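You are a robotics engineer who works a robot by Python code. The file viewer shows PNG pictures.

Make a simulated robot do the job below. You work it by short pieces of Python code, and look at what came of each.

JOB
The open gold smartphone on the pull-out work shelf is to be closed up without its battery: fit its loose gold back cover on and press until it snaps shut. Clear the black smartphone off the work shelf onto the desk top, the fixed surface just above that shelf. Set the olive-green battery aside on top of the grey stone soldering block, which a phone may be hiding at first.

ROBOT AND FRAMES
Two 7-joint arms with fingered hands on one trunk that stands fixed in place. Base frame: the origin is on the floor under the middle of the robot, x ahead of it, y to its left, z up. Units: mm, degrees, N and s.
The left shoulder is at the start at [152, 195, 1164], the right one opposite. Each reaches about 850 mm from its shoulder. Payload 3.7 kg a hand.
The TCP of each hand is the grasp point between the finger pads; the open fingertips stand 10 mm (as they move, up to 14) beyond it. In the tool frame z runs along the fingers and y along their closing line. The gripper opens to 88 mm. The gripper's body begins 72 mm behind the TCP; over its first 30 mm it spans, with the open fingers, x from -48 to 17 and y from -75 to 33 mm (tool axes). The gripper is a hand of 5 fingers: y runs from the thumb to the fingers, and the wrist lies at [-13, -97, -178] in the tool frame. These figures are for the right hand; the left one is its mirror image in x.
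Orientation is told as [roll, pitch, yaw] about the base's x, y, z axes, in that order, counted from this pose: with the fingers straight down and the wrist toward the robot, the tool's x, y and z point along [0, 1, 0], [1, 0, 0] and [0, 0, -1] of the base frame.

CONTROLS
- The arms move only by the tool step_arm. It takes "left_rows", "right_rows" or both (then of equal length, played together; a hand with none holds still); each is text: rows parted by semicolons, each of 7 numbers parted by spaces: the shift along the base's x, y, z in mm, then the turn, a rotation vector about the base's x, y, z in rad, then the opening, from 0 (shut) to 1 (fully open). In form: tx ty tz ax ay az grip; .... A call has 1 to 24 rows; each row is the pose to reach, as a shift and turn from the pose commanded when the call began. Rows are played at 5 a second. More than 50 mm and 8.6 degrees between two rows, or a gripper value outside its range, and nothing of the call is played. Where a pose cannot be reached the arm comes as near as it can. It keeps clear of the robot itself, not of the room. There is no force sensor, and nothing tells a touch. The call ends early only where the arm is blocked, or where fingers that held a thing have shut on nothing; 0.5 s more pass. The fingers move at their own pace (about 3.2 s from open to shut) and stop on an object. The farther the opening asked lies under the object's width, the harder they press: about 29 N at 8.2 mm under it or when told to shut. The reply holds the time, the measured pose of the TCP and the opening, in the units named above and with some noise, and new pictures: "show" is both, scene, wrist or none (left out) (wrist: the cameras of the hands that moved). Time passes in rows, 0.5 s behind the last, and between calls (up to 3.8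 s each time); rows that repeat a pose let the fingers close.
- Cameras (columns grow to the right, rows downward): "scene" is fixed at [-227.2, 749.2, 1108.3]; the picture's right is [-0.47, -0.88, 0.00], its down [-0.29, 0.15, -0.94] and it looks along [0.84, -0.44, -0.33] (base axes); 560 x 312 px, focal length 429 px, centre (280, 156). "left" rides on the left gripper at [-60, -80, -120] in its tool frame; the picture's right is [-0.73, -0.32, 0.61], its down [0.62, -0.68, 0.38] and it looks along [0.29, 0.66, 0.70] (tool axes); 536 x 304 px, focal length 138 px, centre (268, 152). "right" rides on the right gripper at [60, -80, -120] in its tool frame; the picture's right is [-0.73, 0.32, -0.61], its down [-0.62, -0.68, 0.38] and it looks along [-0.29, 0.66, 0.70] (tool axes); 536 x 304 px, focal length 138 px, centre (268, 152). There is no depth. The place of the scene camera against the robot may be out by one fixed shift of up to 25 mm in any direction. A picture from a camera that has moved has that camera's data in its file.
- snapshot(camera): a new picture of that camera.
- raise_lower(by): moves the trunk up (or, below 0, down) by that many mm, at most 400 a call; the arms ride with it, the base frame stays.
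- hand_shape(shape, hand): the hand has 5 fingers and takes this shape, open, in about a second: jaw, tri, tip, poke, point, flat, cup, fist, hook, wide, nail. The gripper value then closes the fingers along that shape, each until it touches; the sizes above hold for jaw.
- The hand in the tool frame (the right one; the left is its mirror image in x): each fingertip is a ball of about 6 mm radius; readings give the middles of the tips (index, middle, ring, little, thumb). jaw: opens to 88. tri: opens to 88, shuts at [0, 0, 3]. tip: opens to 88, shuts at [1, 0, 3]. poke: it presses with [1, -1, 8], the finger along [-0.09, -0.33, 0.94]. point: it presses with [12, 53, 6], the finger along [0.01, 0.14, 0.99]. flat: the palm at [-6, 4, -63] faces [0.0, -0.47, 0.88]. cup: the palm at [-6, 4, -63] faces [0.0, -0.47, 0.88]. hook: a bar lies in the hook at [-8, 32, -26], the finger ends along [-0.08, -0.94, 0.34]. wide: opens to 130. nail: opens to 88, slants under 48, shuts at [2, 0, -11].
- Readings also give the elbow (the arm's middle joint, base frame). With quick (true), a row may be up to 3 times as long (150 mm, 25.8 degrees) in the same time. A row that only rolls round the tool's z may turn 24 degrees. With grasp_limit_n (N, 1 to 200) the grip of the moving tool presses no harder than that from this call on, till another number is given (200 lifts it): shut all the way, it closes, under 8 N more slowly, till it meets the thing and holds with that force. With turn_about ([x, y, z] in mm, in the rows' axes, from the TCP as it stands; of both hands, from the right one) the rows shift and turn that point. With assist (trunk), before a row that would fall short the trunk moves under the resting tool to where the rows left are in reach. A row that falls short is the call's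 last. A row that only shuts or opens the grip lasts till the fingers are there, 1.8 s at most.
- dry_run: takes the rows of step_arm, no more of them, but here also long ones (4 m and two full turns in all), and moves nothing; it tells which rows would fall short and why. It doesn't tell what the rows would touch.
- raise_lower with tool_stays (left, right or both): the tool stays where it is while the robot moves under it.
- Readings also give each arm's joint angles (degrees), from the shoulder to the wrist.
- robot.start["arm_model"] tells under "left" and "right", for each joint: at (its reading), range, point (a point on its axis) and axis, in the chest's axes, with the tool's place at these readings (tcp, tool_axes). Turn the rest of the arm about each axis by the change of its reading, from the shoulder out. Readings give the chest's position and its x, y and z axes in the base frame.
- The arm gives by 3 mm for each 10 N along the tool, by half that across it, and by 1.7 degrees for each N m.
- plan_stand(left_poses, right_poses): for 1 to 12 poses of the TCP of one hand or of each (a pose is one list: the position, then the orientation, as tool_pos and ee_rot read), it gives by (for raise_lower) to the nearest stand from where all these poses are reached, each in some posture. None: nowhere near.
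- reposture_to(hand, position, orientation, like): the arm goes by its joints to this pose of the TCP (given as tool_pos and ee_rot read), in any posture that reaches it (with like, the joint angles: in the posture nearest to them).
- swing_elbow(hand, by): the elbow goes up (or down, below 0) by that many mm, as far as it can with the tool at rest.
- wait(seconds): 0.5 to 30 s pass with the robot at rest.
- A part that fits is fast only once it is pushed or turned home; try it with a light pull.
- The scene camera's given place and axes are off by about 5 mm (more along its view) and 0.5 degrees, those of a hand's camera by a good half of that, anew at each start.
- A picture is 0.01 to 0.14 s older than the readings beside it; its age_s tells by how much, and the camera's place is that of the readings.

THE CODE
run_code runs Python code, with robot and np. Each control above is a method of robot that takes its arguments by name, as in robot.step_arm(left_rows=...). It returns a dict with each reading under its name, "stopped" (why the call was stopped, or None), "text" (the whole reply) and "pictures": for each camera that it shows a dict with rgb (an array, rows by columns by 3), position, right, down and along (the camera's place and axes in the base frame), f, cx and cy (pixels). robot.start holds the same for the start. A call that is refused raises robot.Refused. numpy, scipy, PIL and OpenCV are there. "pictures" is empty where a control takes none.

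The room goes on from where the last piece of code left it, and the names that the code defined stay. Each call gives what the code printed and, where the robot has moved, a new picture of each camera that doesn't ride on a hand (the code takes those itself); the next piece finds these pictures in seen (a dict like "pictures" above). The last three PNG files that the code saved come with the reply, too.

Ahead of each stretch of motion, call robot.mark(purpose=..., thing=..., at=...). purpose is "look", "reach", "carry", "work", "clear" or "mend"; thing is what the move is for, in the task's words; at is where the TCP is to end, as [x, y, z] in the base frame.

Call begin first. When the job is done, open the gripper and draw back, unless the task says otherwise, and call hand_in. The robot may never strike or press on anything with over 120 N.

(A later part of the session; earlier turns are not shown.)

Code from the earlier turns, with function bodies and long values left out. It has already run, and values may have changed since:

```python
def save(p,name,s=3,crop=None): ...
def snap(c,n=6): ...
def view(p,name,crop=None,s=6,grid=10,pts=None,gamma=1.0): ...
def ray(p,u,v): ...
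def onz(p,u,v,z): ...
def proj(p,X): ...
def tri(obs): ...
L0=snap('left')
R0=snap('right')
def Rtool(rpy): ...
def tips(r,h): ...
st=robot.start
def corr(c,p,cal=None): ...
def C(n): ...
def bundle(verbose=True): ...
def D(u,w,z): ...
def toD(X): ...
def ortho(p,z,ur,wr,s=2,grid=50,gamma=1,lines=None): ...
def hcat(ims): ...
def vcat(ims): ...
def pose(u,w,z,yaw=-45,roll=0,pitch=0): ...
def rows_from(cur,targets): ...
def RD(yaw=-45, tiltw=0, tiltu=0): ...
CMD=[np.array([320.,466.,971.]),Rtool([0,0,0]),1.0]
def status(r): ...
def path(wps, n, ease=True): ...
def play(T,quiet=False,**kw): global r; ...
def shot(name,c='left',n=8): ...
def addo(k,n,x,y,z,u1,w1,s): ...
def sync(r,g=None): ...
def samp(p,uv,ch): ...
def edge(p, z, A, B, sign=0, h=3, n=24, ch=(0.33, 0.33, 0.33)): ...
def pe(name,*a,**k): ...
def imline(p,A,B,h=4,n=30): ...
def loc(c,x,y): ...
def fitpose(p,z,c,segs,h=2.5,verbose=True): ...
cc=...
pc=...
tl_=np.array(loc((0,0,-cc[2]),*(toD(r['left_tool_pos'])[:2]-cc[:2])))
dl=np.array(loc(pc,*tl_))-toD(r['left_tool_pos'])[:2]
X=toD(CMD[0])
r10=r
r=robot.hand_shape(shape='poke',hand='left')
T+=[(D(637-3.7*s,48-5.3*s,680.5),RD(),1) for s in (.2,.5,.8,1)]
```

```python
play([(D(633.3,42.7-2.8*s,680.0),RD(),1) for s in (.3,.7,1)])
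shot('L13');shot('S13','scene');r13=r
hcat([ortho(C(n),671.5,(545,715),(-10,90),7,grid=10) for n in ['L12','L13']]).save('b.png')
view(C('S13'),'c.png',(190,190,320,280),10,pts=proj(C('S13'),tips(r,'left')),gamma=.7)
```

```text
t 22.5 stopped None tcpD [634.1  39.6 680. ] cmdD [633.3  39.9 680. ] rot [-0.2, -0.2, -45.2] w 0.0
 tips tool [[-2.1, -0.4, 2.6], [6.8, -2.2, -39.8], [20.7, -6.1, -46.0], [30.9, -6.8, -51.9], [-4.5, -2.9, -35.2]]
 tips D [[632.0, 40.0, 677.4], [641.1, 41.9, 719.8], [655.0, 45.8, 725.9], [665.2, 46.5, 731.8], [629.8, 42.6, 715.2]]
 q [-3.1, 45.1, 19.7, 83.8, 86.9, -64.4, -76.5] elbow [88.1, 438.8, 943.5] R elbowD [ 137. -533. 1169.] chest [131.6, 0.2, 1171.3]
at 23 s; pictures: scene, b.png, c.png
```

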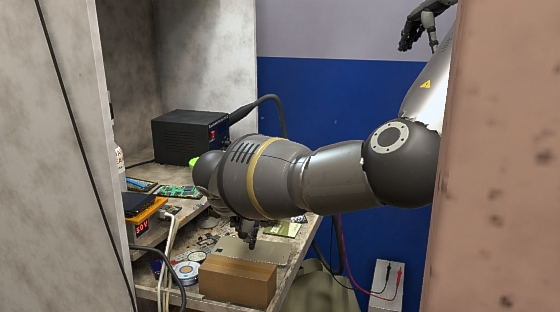

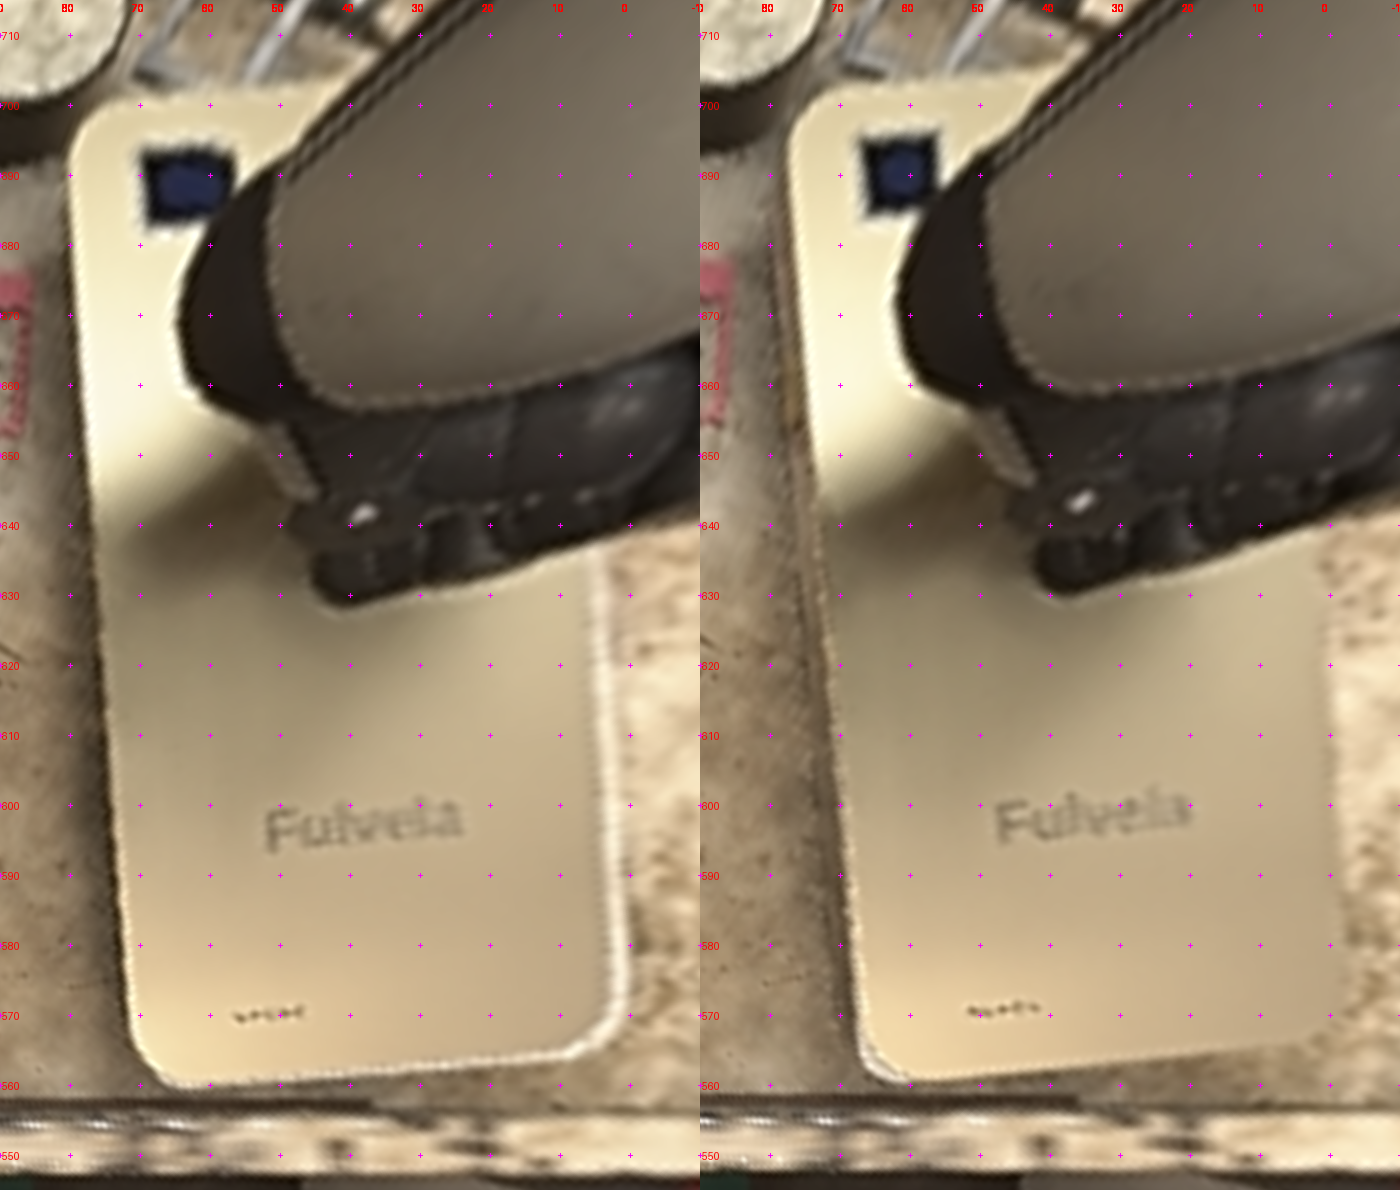

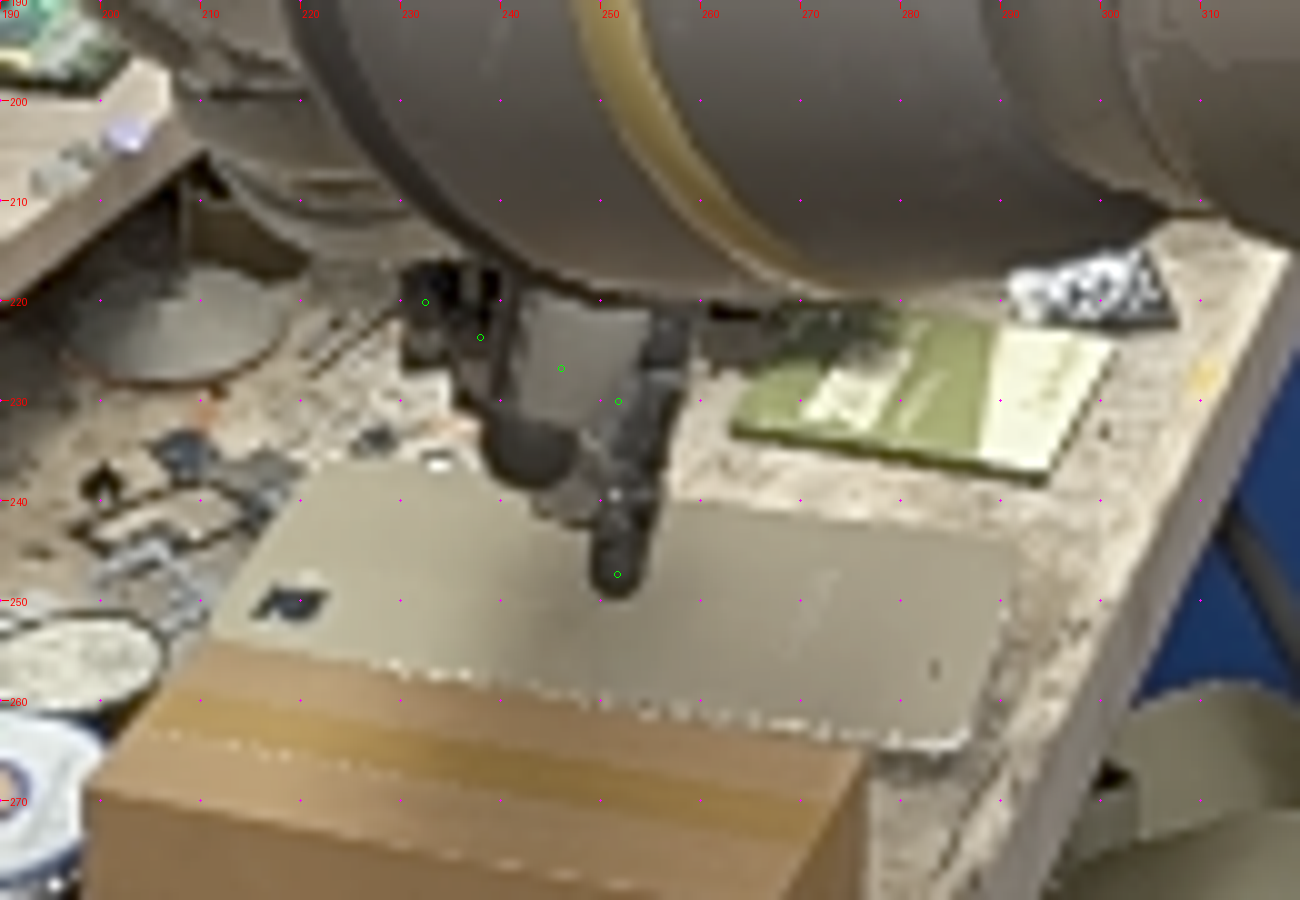

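```python
robot.mark(purpose='work',thing='gold back cover',at=D(634,40,678).round(0).tolist())
play([(D(633.3,40.2,z),RD(),1) for z in (678.5,676.5,674.5,672.5,671,670)])
shot('L14');shot('S14','scene');r14=r
hcat([ortho(C(n),671.5,(545,715),(-10,90),7,grid=10) for n in ['L13','L14']]).save('b.png')
view(C('S14'),'c.png',(190,190,320,280),10,pts=proj(C('S14'),tips(r,'left')),gamma=.7)
```

```text
t 24.3 stopped None tcpD [634.9  36.7 680.2] cmdD [633.3  40.2 670. ] rot [0.0, -0.6, -45.1] w 0.0
 tips tool [[-2.1, -3.0, 1.7], [6.8, -2.2, -39.8], [20.7, -6.1, -46.0], [30.9, -6.8, -51.9], [-4.5, -2.9, -35.2]]
 tips D [[632.8, 39.7, 678.5], [641.7, 39.3, 720.0], [655.6, 43.2, 726.1], [665.8, 44.0, 732.0], [630.4, 40.0, 715.4]]
 q [-2.4, 44.9, 19.4, 82.9, 87.2, -64.3, -77.2] elbow [91.8, 438.6, 944.7] R elbowD [ 136. -534. 1164.] chest [131.2, -2.1, 1170.9]
at 25 s; pictures: scene, b.png, c.png
```

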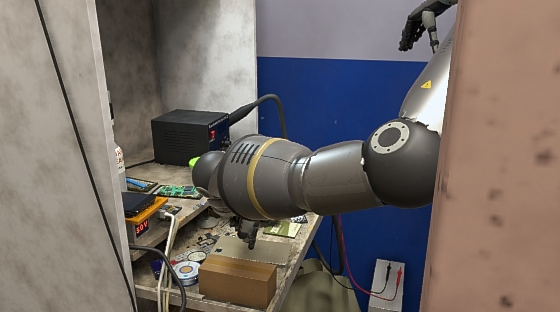

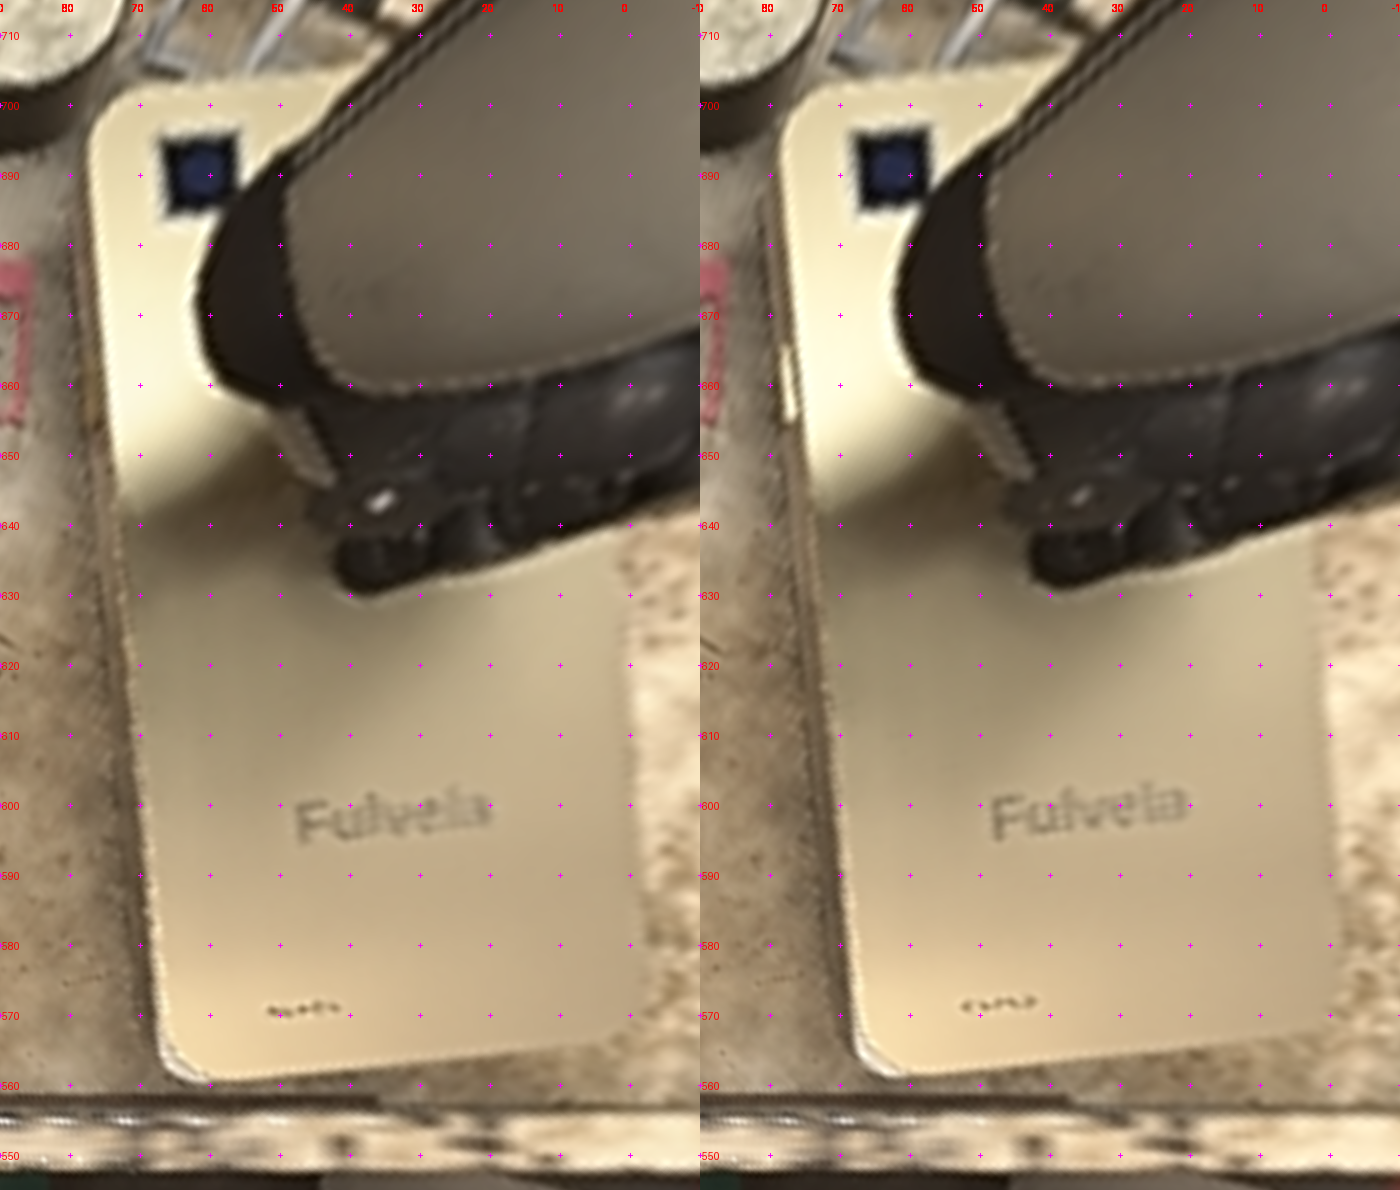

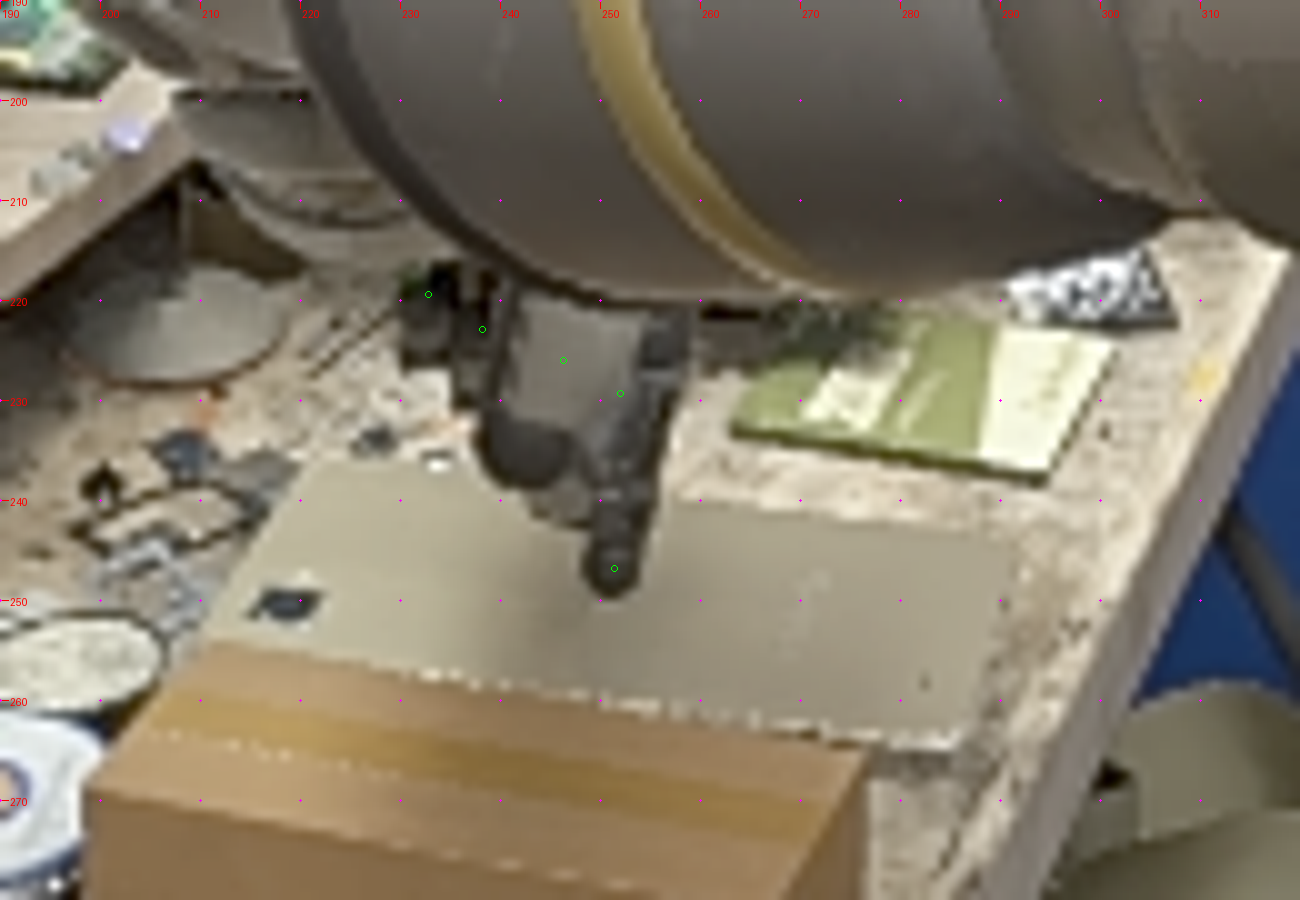

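```python
robot.mark(purpose='work',thing='gold back cover',at=D(634,45,680).round(0).tolist())
play([(D(633.3,40.2,z),RD(),1) for z in (673,677,679.8)]+[(D(633.3,40.2+5*s,679.8),RD(),1) for s in (.3,.7,1)])
shot('L15');shot('S15','scene');r15=r
hcat([ortho(C(n),671.5,(545,715),(-10,90),7,grid=10) for n in ['L14','L15']]).save('b.png')
view(C('S15'),'c.png',(190,190,320,280),10,pts=proj(C('S15'),tips(r,'left')),gamma=.7)
```

```text
t 27.2 stopped None tcpD [634.2  43.5 681.9] cmdD [633.3  45.2 679.8] rot [0.0, -0.4, -45.2] w 0.0
 tips tool [[-0.2, 9.1, 4.3], [6.8, -2.2, -39.8], [20.7, -6.1, -46.0], [30.9, -6.8, -51.9], [-6.5, -1.2, -35.7]]
 tips D [[634.0, 34.4, 677.7], [641.0, 45.9, 721.7], [654.9, 49.8, 727.9], [665.1, 50.5, 733.8], [627.7, 45.0, 717.6]]
 q [-3.7, 45.1, 20.6, 83.8, 87.6, -64.7, -77.2] elbow [84.5, 436.6, 944.3] R elbowD [ 136. -532. 1168.] chest [132.4, -0.6, 1170.9]
at 27 s; pictures: scene, b.png, c.png
```

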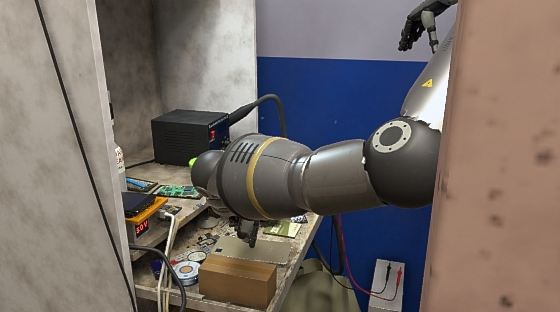

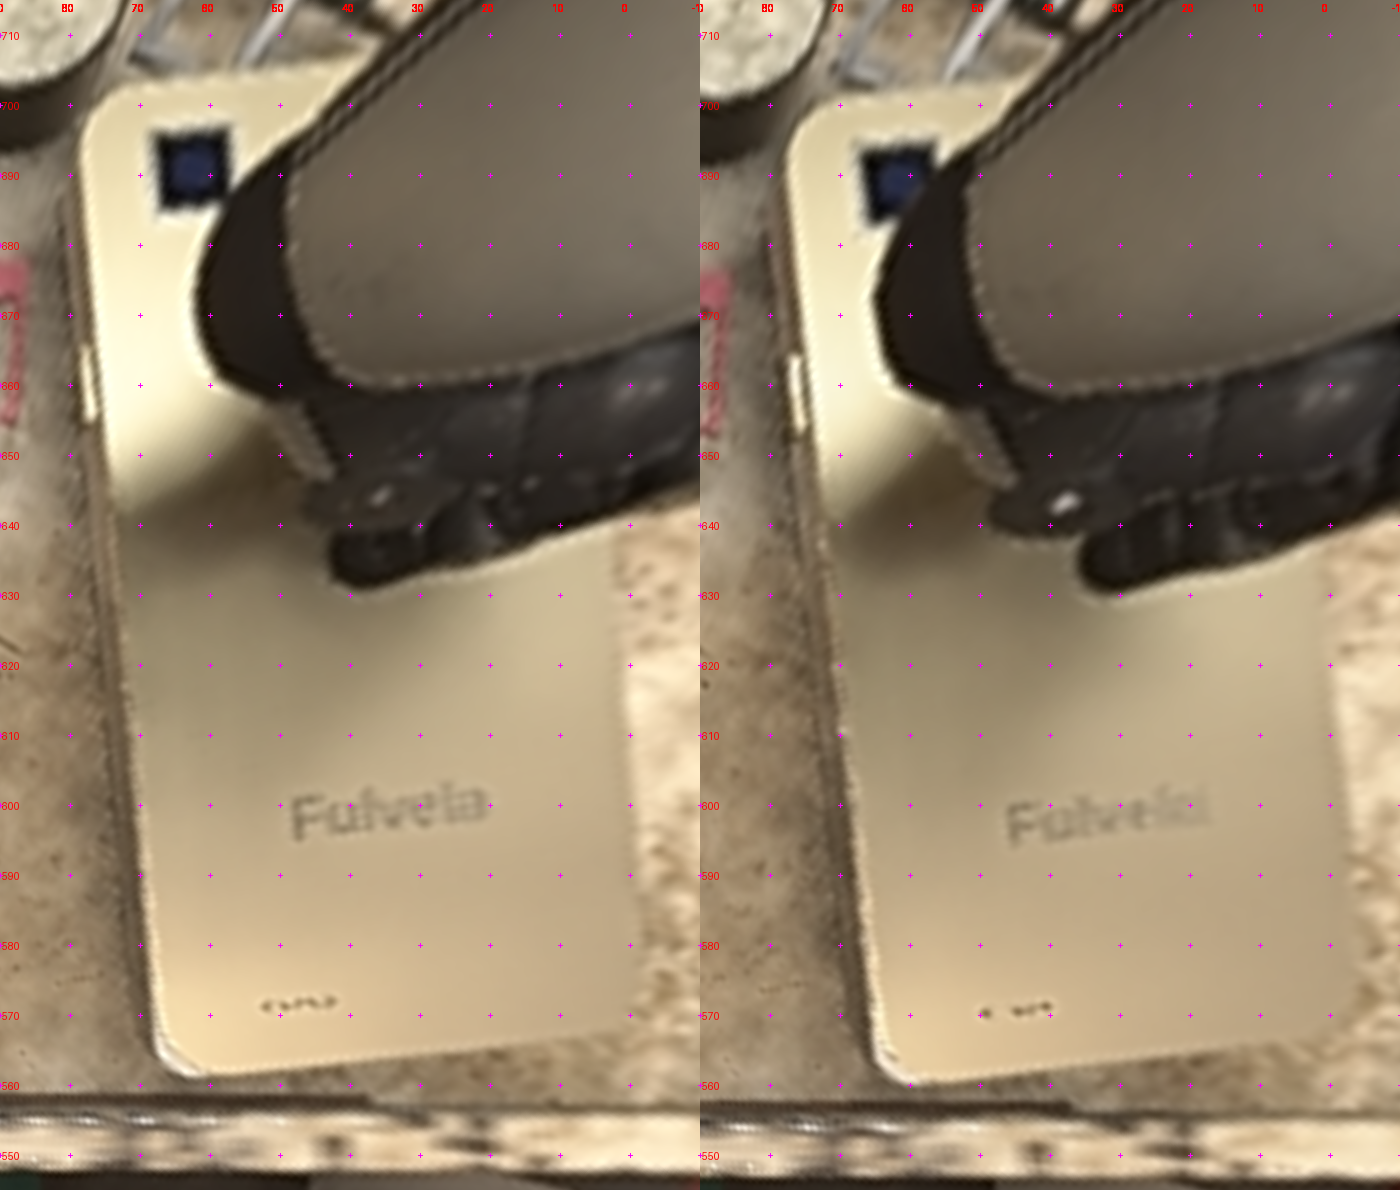

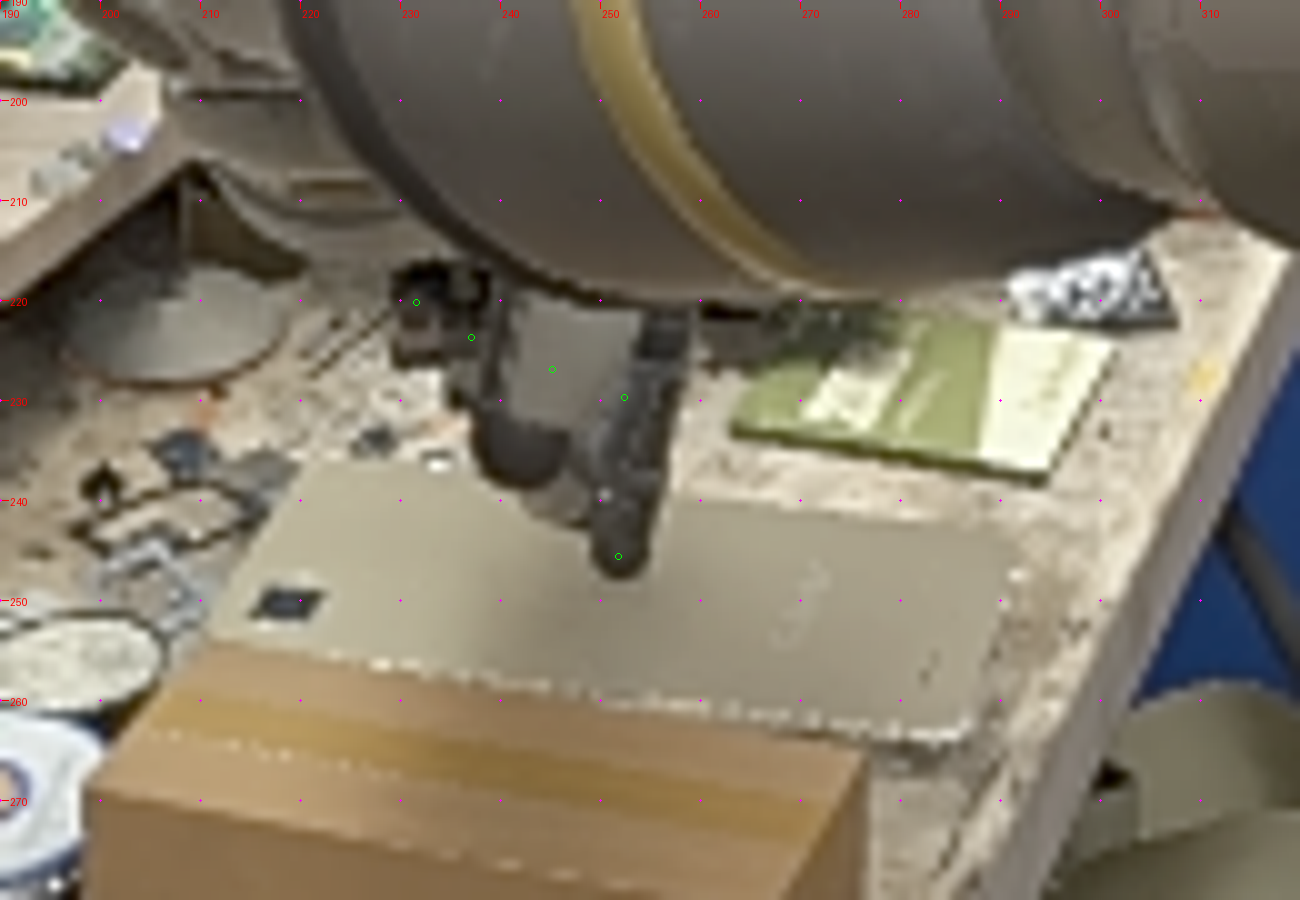

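```python
play([(D(633.3,45.2-16*s,679.8),RD(),1) for s in (.2,.45,.7,.87,1)])
shot('L16');shot('S16','scene');r16=r
hcat([ortho(C(n),671.5,(545,715),(-20,90),6.5,grid=10) for n in ['L15','L16']]).save('b.png')
view(C('S16'),'c.png',(190,190,320,280),10,pts=proj(C('S16'),tips(r,'left')),gamma=.7)
```

```text
t 28.7 stopped None tcpD [633.1  30.  678.8] cmdD [633.3  29.2 679.8] rot [-0.1, -0.2, -45.1] w 0.0
 tips tool [[-2.2, -2.2, 1.6], [6.8, -2.2, -39.8], [20.7, -6.1, -46.0], [30.9, -6.8, -51.9], [-4.5, -3.4, -35.3]]
 tips D [[630.9, 32.2, 677.2], [640.0, 32.3, 718.6], [653.9, 36.2, 724.7], [664.1, 36.9, 730.6], [628.7, 33.5, 714.1]]
 q [-2.2, 44.9, 18.6, 84.5, 85.9, -63.8, -75.0] elbow [88.8, 437.1, 942.0] R elbowD [ 136. -532. 1168.] chest [132.7, -0.1, 1170.8]
at 29 s; pictures: scene, b.png, c.png
```

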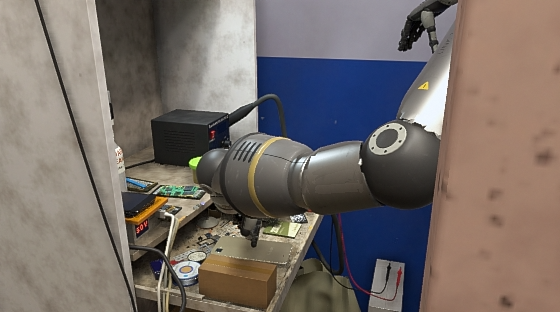

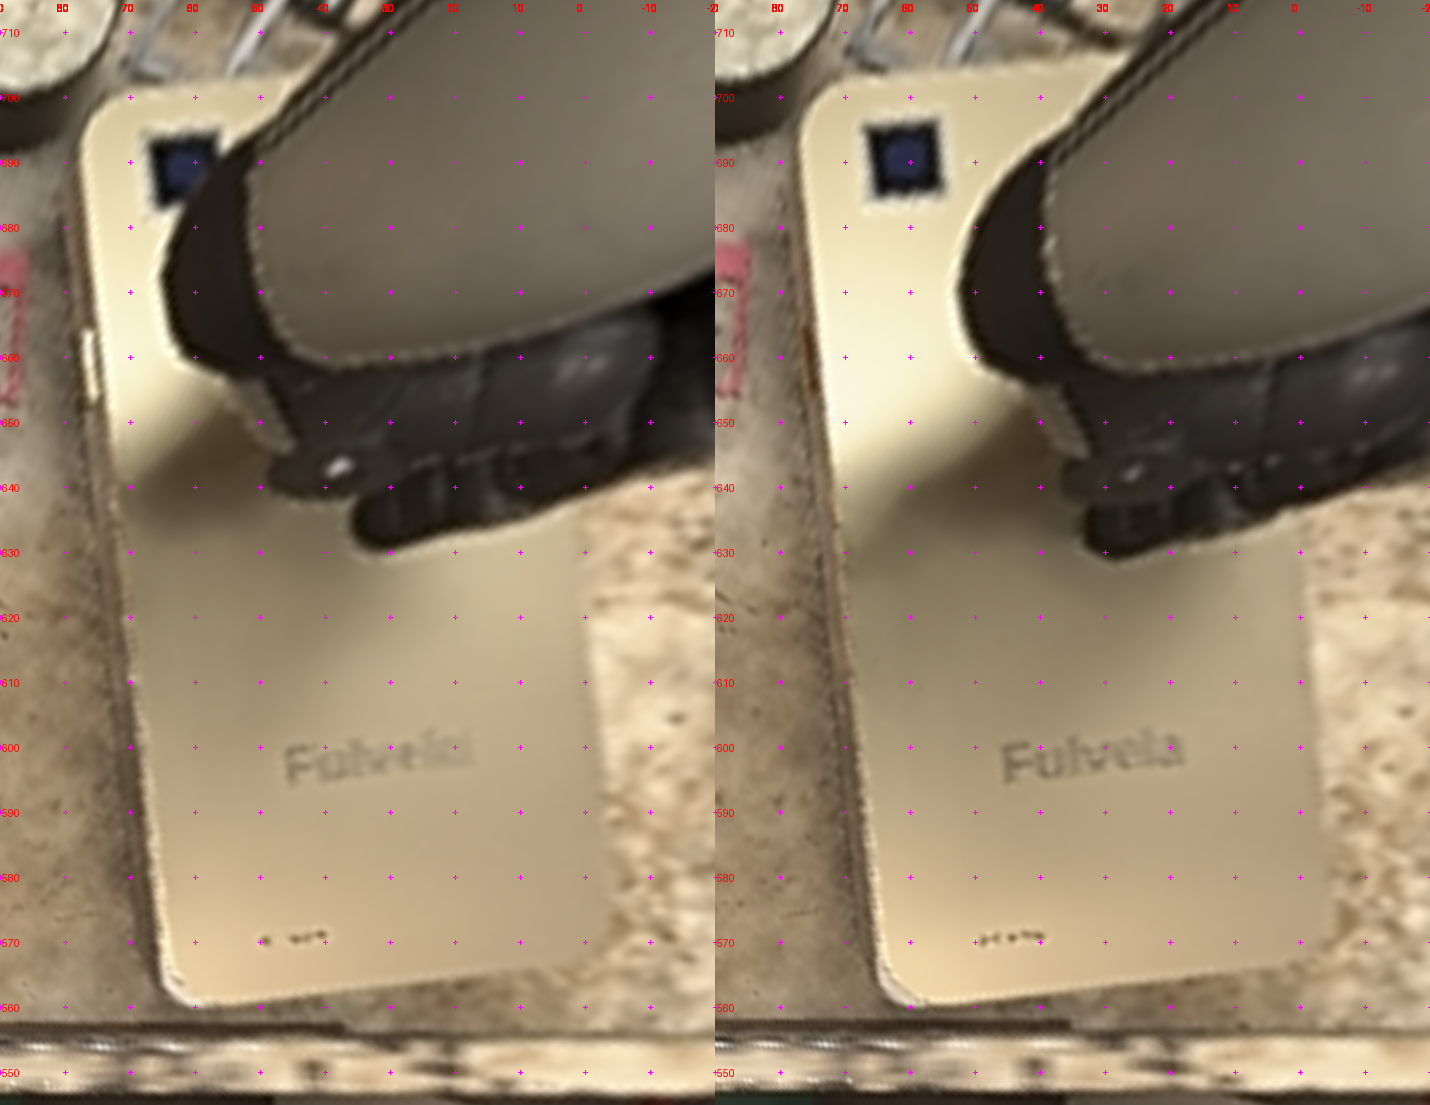

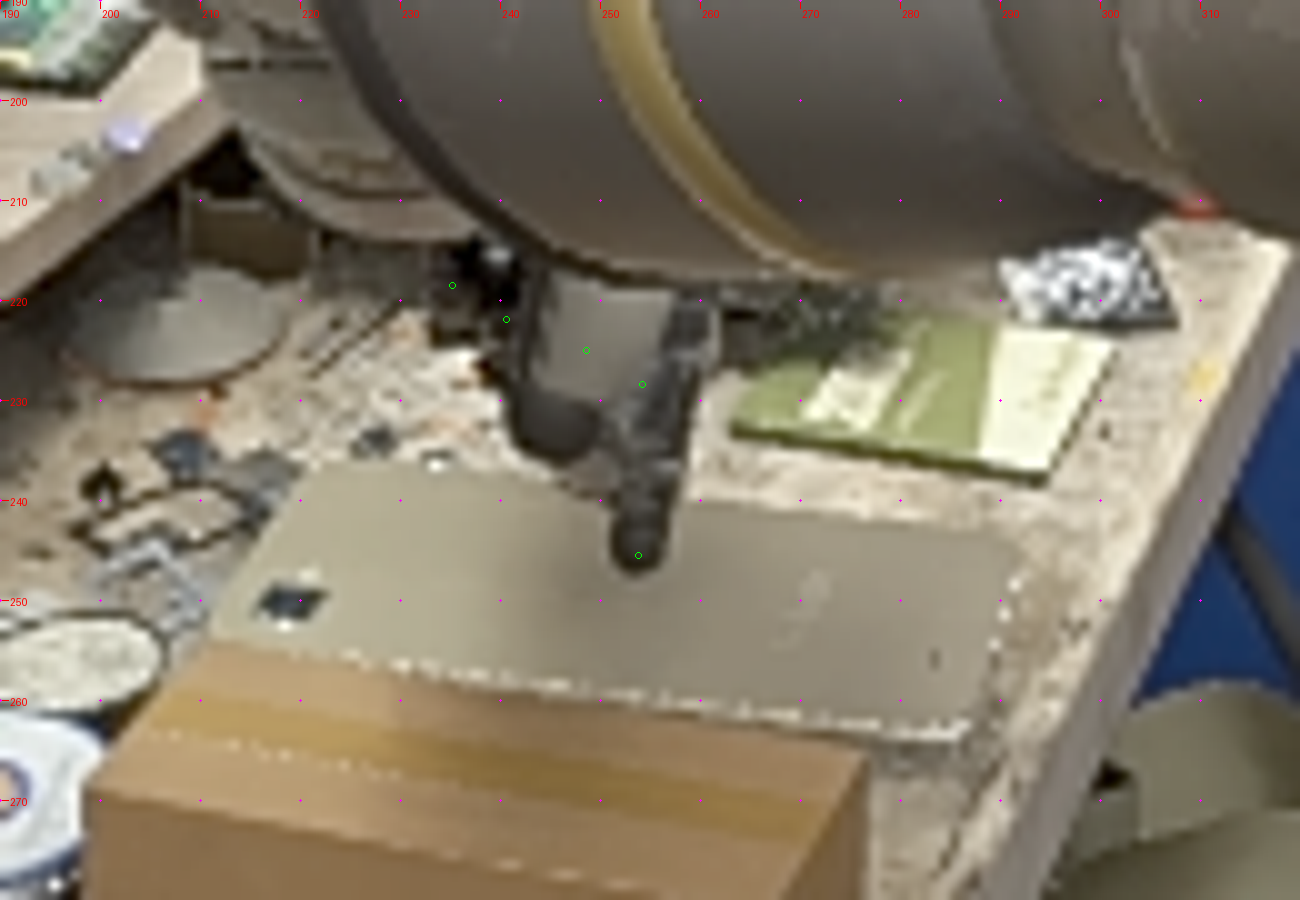

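```python
play([(D(633.3,29.2-7*s,679.4),RD(),1) for s in (.3,.7,1)])
shot('L17');shot('S17','scene');r17=r
hcat([ortho(C(n),671.5,(545,715),(-20,90),6.5,grid=10) for n in ['L16','L17']]).save('b.png')
view(C('S17'),'c.png',(190,190,320,280),10,pts=proj(C('S17'),tips(r,'left')),gamma=.7)
```

```text
t 29.6 stopped None tcpD [633.4  21.8 680.7] cmdD [633.3  22.2 679.4] rot [0.0, -0.2, -45.2] w 0.0
 tips tool [[-2.3, 0.6, 3.0], [6.8, -2.2, -39.8], [20.7, -6.1, -46.0], [30.9, -6.8, -51.9], [-5.1, -2.4, -34.7]]
 tips D [[631.1, 21.2, 677.7], [640.2, 24.2, 720.5], [654.1, 28.0, 726.7], [664.3, 28.7, 732.6], [628.3, 24.4, 715.4]]
 q [-1.3, 44.8, 17.7, 84.9, 85.2, -63.6, -74.0] elbow [98.1, 434.6, 940.5] R elbowD [ 136. -532. 1168.] chest [132.5, -0.2, 1170.8]
at 30 s; pictures: scene, b.png, c.png
```

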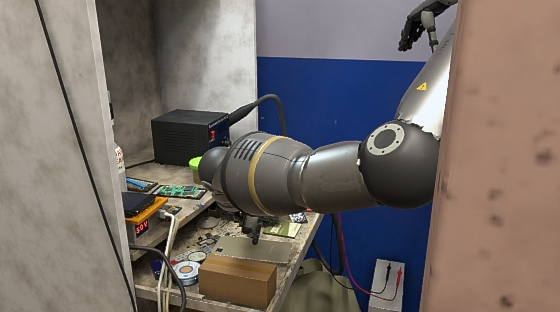

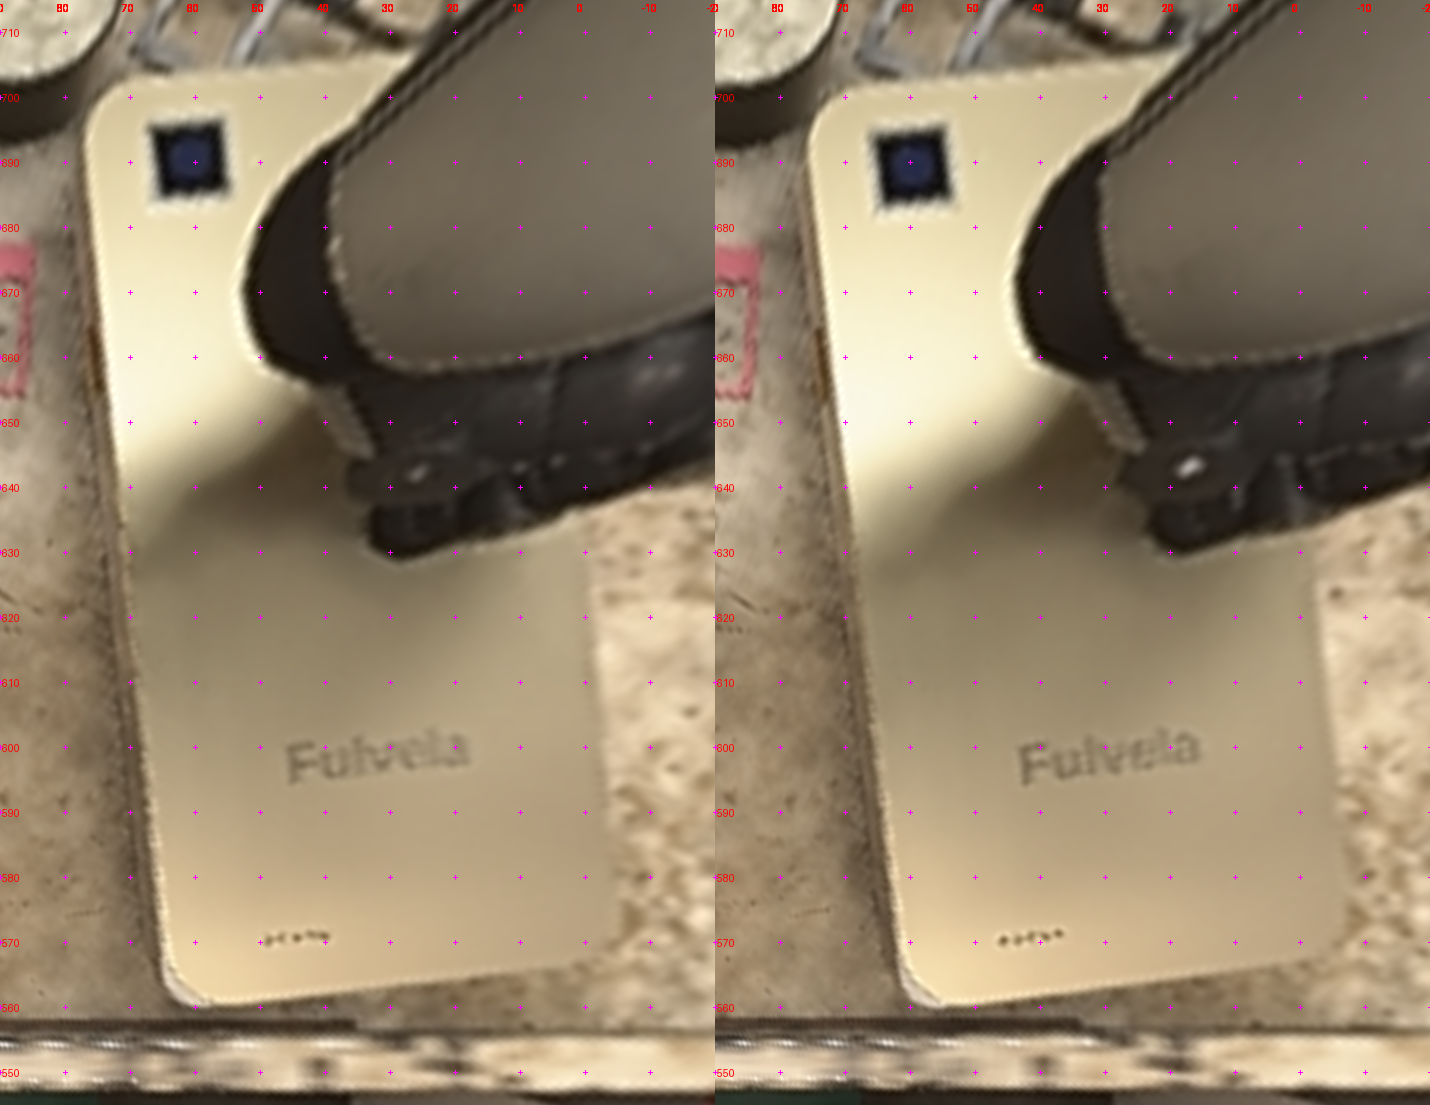

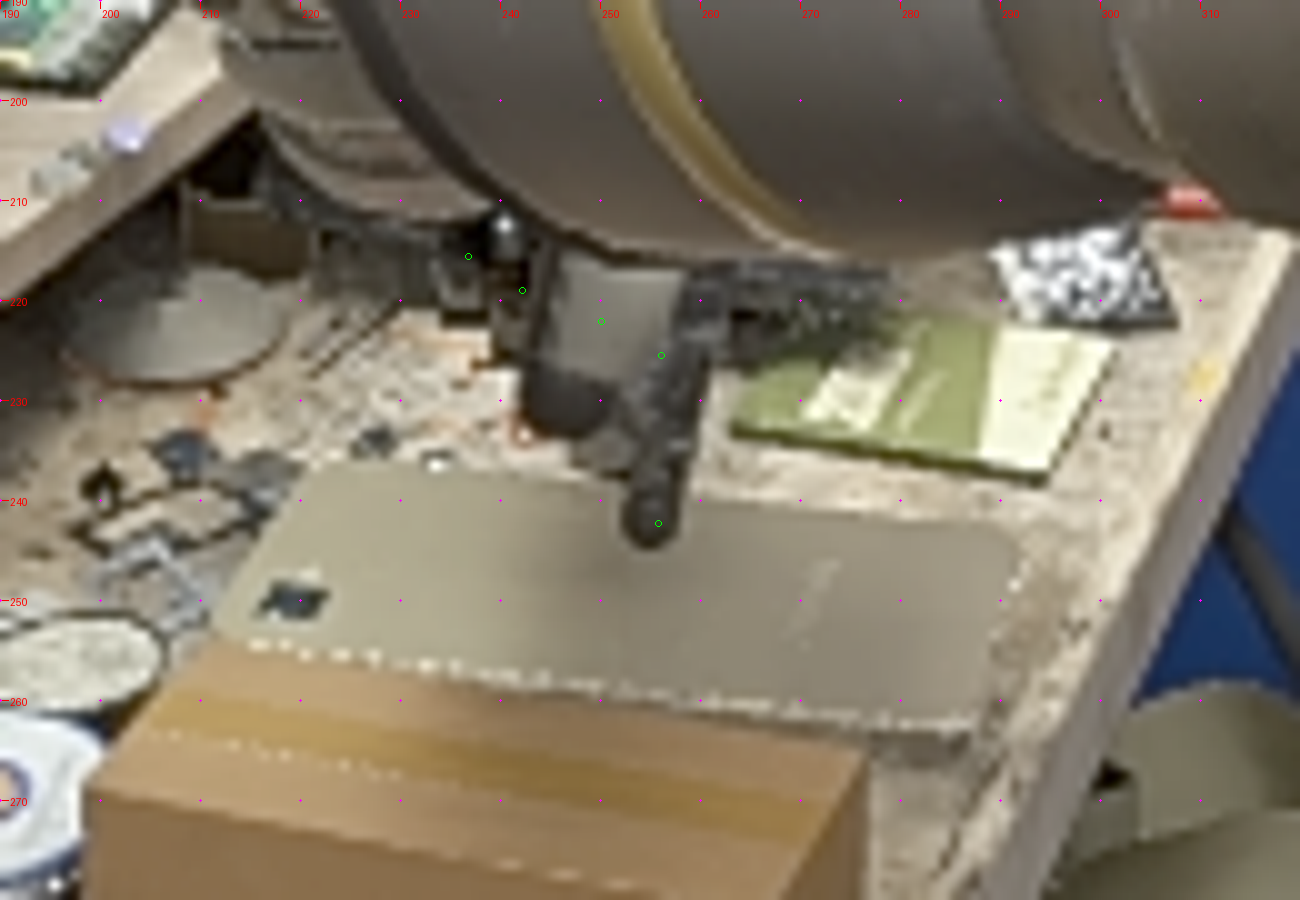

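```python
def camat(hand,X,R):
    m=1 if hand=='right' else -1
    p0,s0=(R0,'right') if m==1 else (L0,'left')
    Ri=Rtool(st[s0+'_ee_rot']);Xi=np.array(st[s0+'_tool_pos']);Q=R@Ri.T
    return dict(position=X+Q@(p0['position']-Xi),right=Q@p0['right'],down=Q@p0['down'],along=Q@p0['along'],f=p0['f'],cx=p0['cx'],cy=p0['cy'])
wr=np.array([400.,18,1185.4])
for yaw in (20,30,40,50):
    R=Rtool([0,0,yaw]);X=wr+D(20,40,0)-R@np.array([-13,-97,-178.])
    p=camat('right',X,R)
    print(yaw,toD(X).round(0),toD(p['position']).round(0),proj(p,[D(900,80,733),D(900,80,950),D(900,-100,733),D(690,-100,689),D(600,-70,662)]).round(0).tolist())
for u in (885,900):
    print(robot.plan_stand(left_poses=[pose(u,-100,740),pose(u,-100,800)])['text'])
    d=robot.dry_run(left_rows=rows_from(CMD,[(D(670,-101,800),RD(),1),(D(u,-100,800),RD(),1),(D(u,-100,740),RD(),1)]));print(d.keys(),d['text'])
view(C('S0'),'a.png',(90,70,240,230),8,gamma=.7)
hcat([ortho(C(n),738,(740,1040),(-200,40),3,grid=20,gamma=.7) for n in ['S0','L0']]).save('b.png')
```

```text
20 [ 409. -259. 1007.] [ 361. -173. 1128.] [[111.0, 14.0], [88.0, -119.0], [182.0, 55.0], [160.0, 106.0], [135.0, 130.0]]
30 [ 413. -243. 1007.] [ 350. -166. 1128.] [[161.0, 34.0], [168.0, -57.0], [212.0, 70.0], [186.0, 111.0], [161.0, 130.0]]
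40 [ 413. -226. 1007.] [ 339. -161. 1128.] [[198.0, 52.0], [218.0, -16.0], [236.0, 85.0], [208.0, 118.0], [182.0, 133.0]]
50 [ 411. -209. 1007.] [ 326. -158. 1128.] [[226.0, 69.0], [252.0, 16.0], [256.0, 100.0], [225.0, 127.0], [201.0, 137.0]]
by: -100.0
dict_keys(['stopped', 'text', 'left hand would fall short', 'left fingertips at the last pose, as now bent (base frame)', 'pictures']) left hand would fall short: row 2, 3 (row 2: the arm is stretched; short by 39.0 mm and 0.0 degrees; the last pose is in reach with the trunk moved by -150.0 mm; with assist the robot looks for a place from which the rows are in reach)
left fingertips at the last pose, as now bent (base frame): [[695.0, 553.0, 736.0], [700.0, 562.0, 779.0], [708.0, 574.0, 785.0], [714.0, 582.0, 791.0], [692.0, 553.0, 774.0]]
by: None
dict_keys(['stopped', 'text', 'left hand would fall short', 'left fingertips at the last pose, as now bent (base frame)', 'pictures']) left hand would fall short: row 2, 3 (row 2: the arm is stretched; short by 54.0 mm and 0.0 degrees; the last pose is in reach with the trunk moved by -150.0 mm; with assist the robot looks for a place from which the rows are in reach)
left fingertips at the last pose, as now bent (base frame): [[706.0, 564.0, 736.0], [710.0, 573.0, 779.0], [718.0, 585.0, 785.0], [724.0, 592.0, 791.0], [703.0, 563.0, 774.0]]
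at 30 s; pictures: scene, a.png, b.png
```

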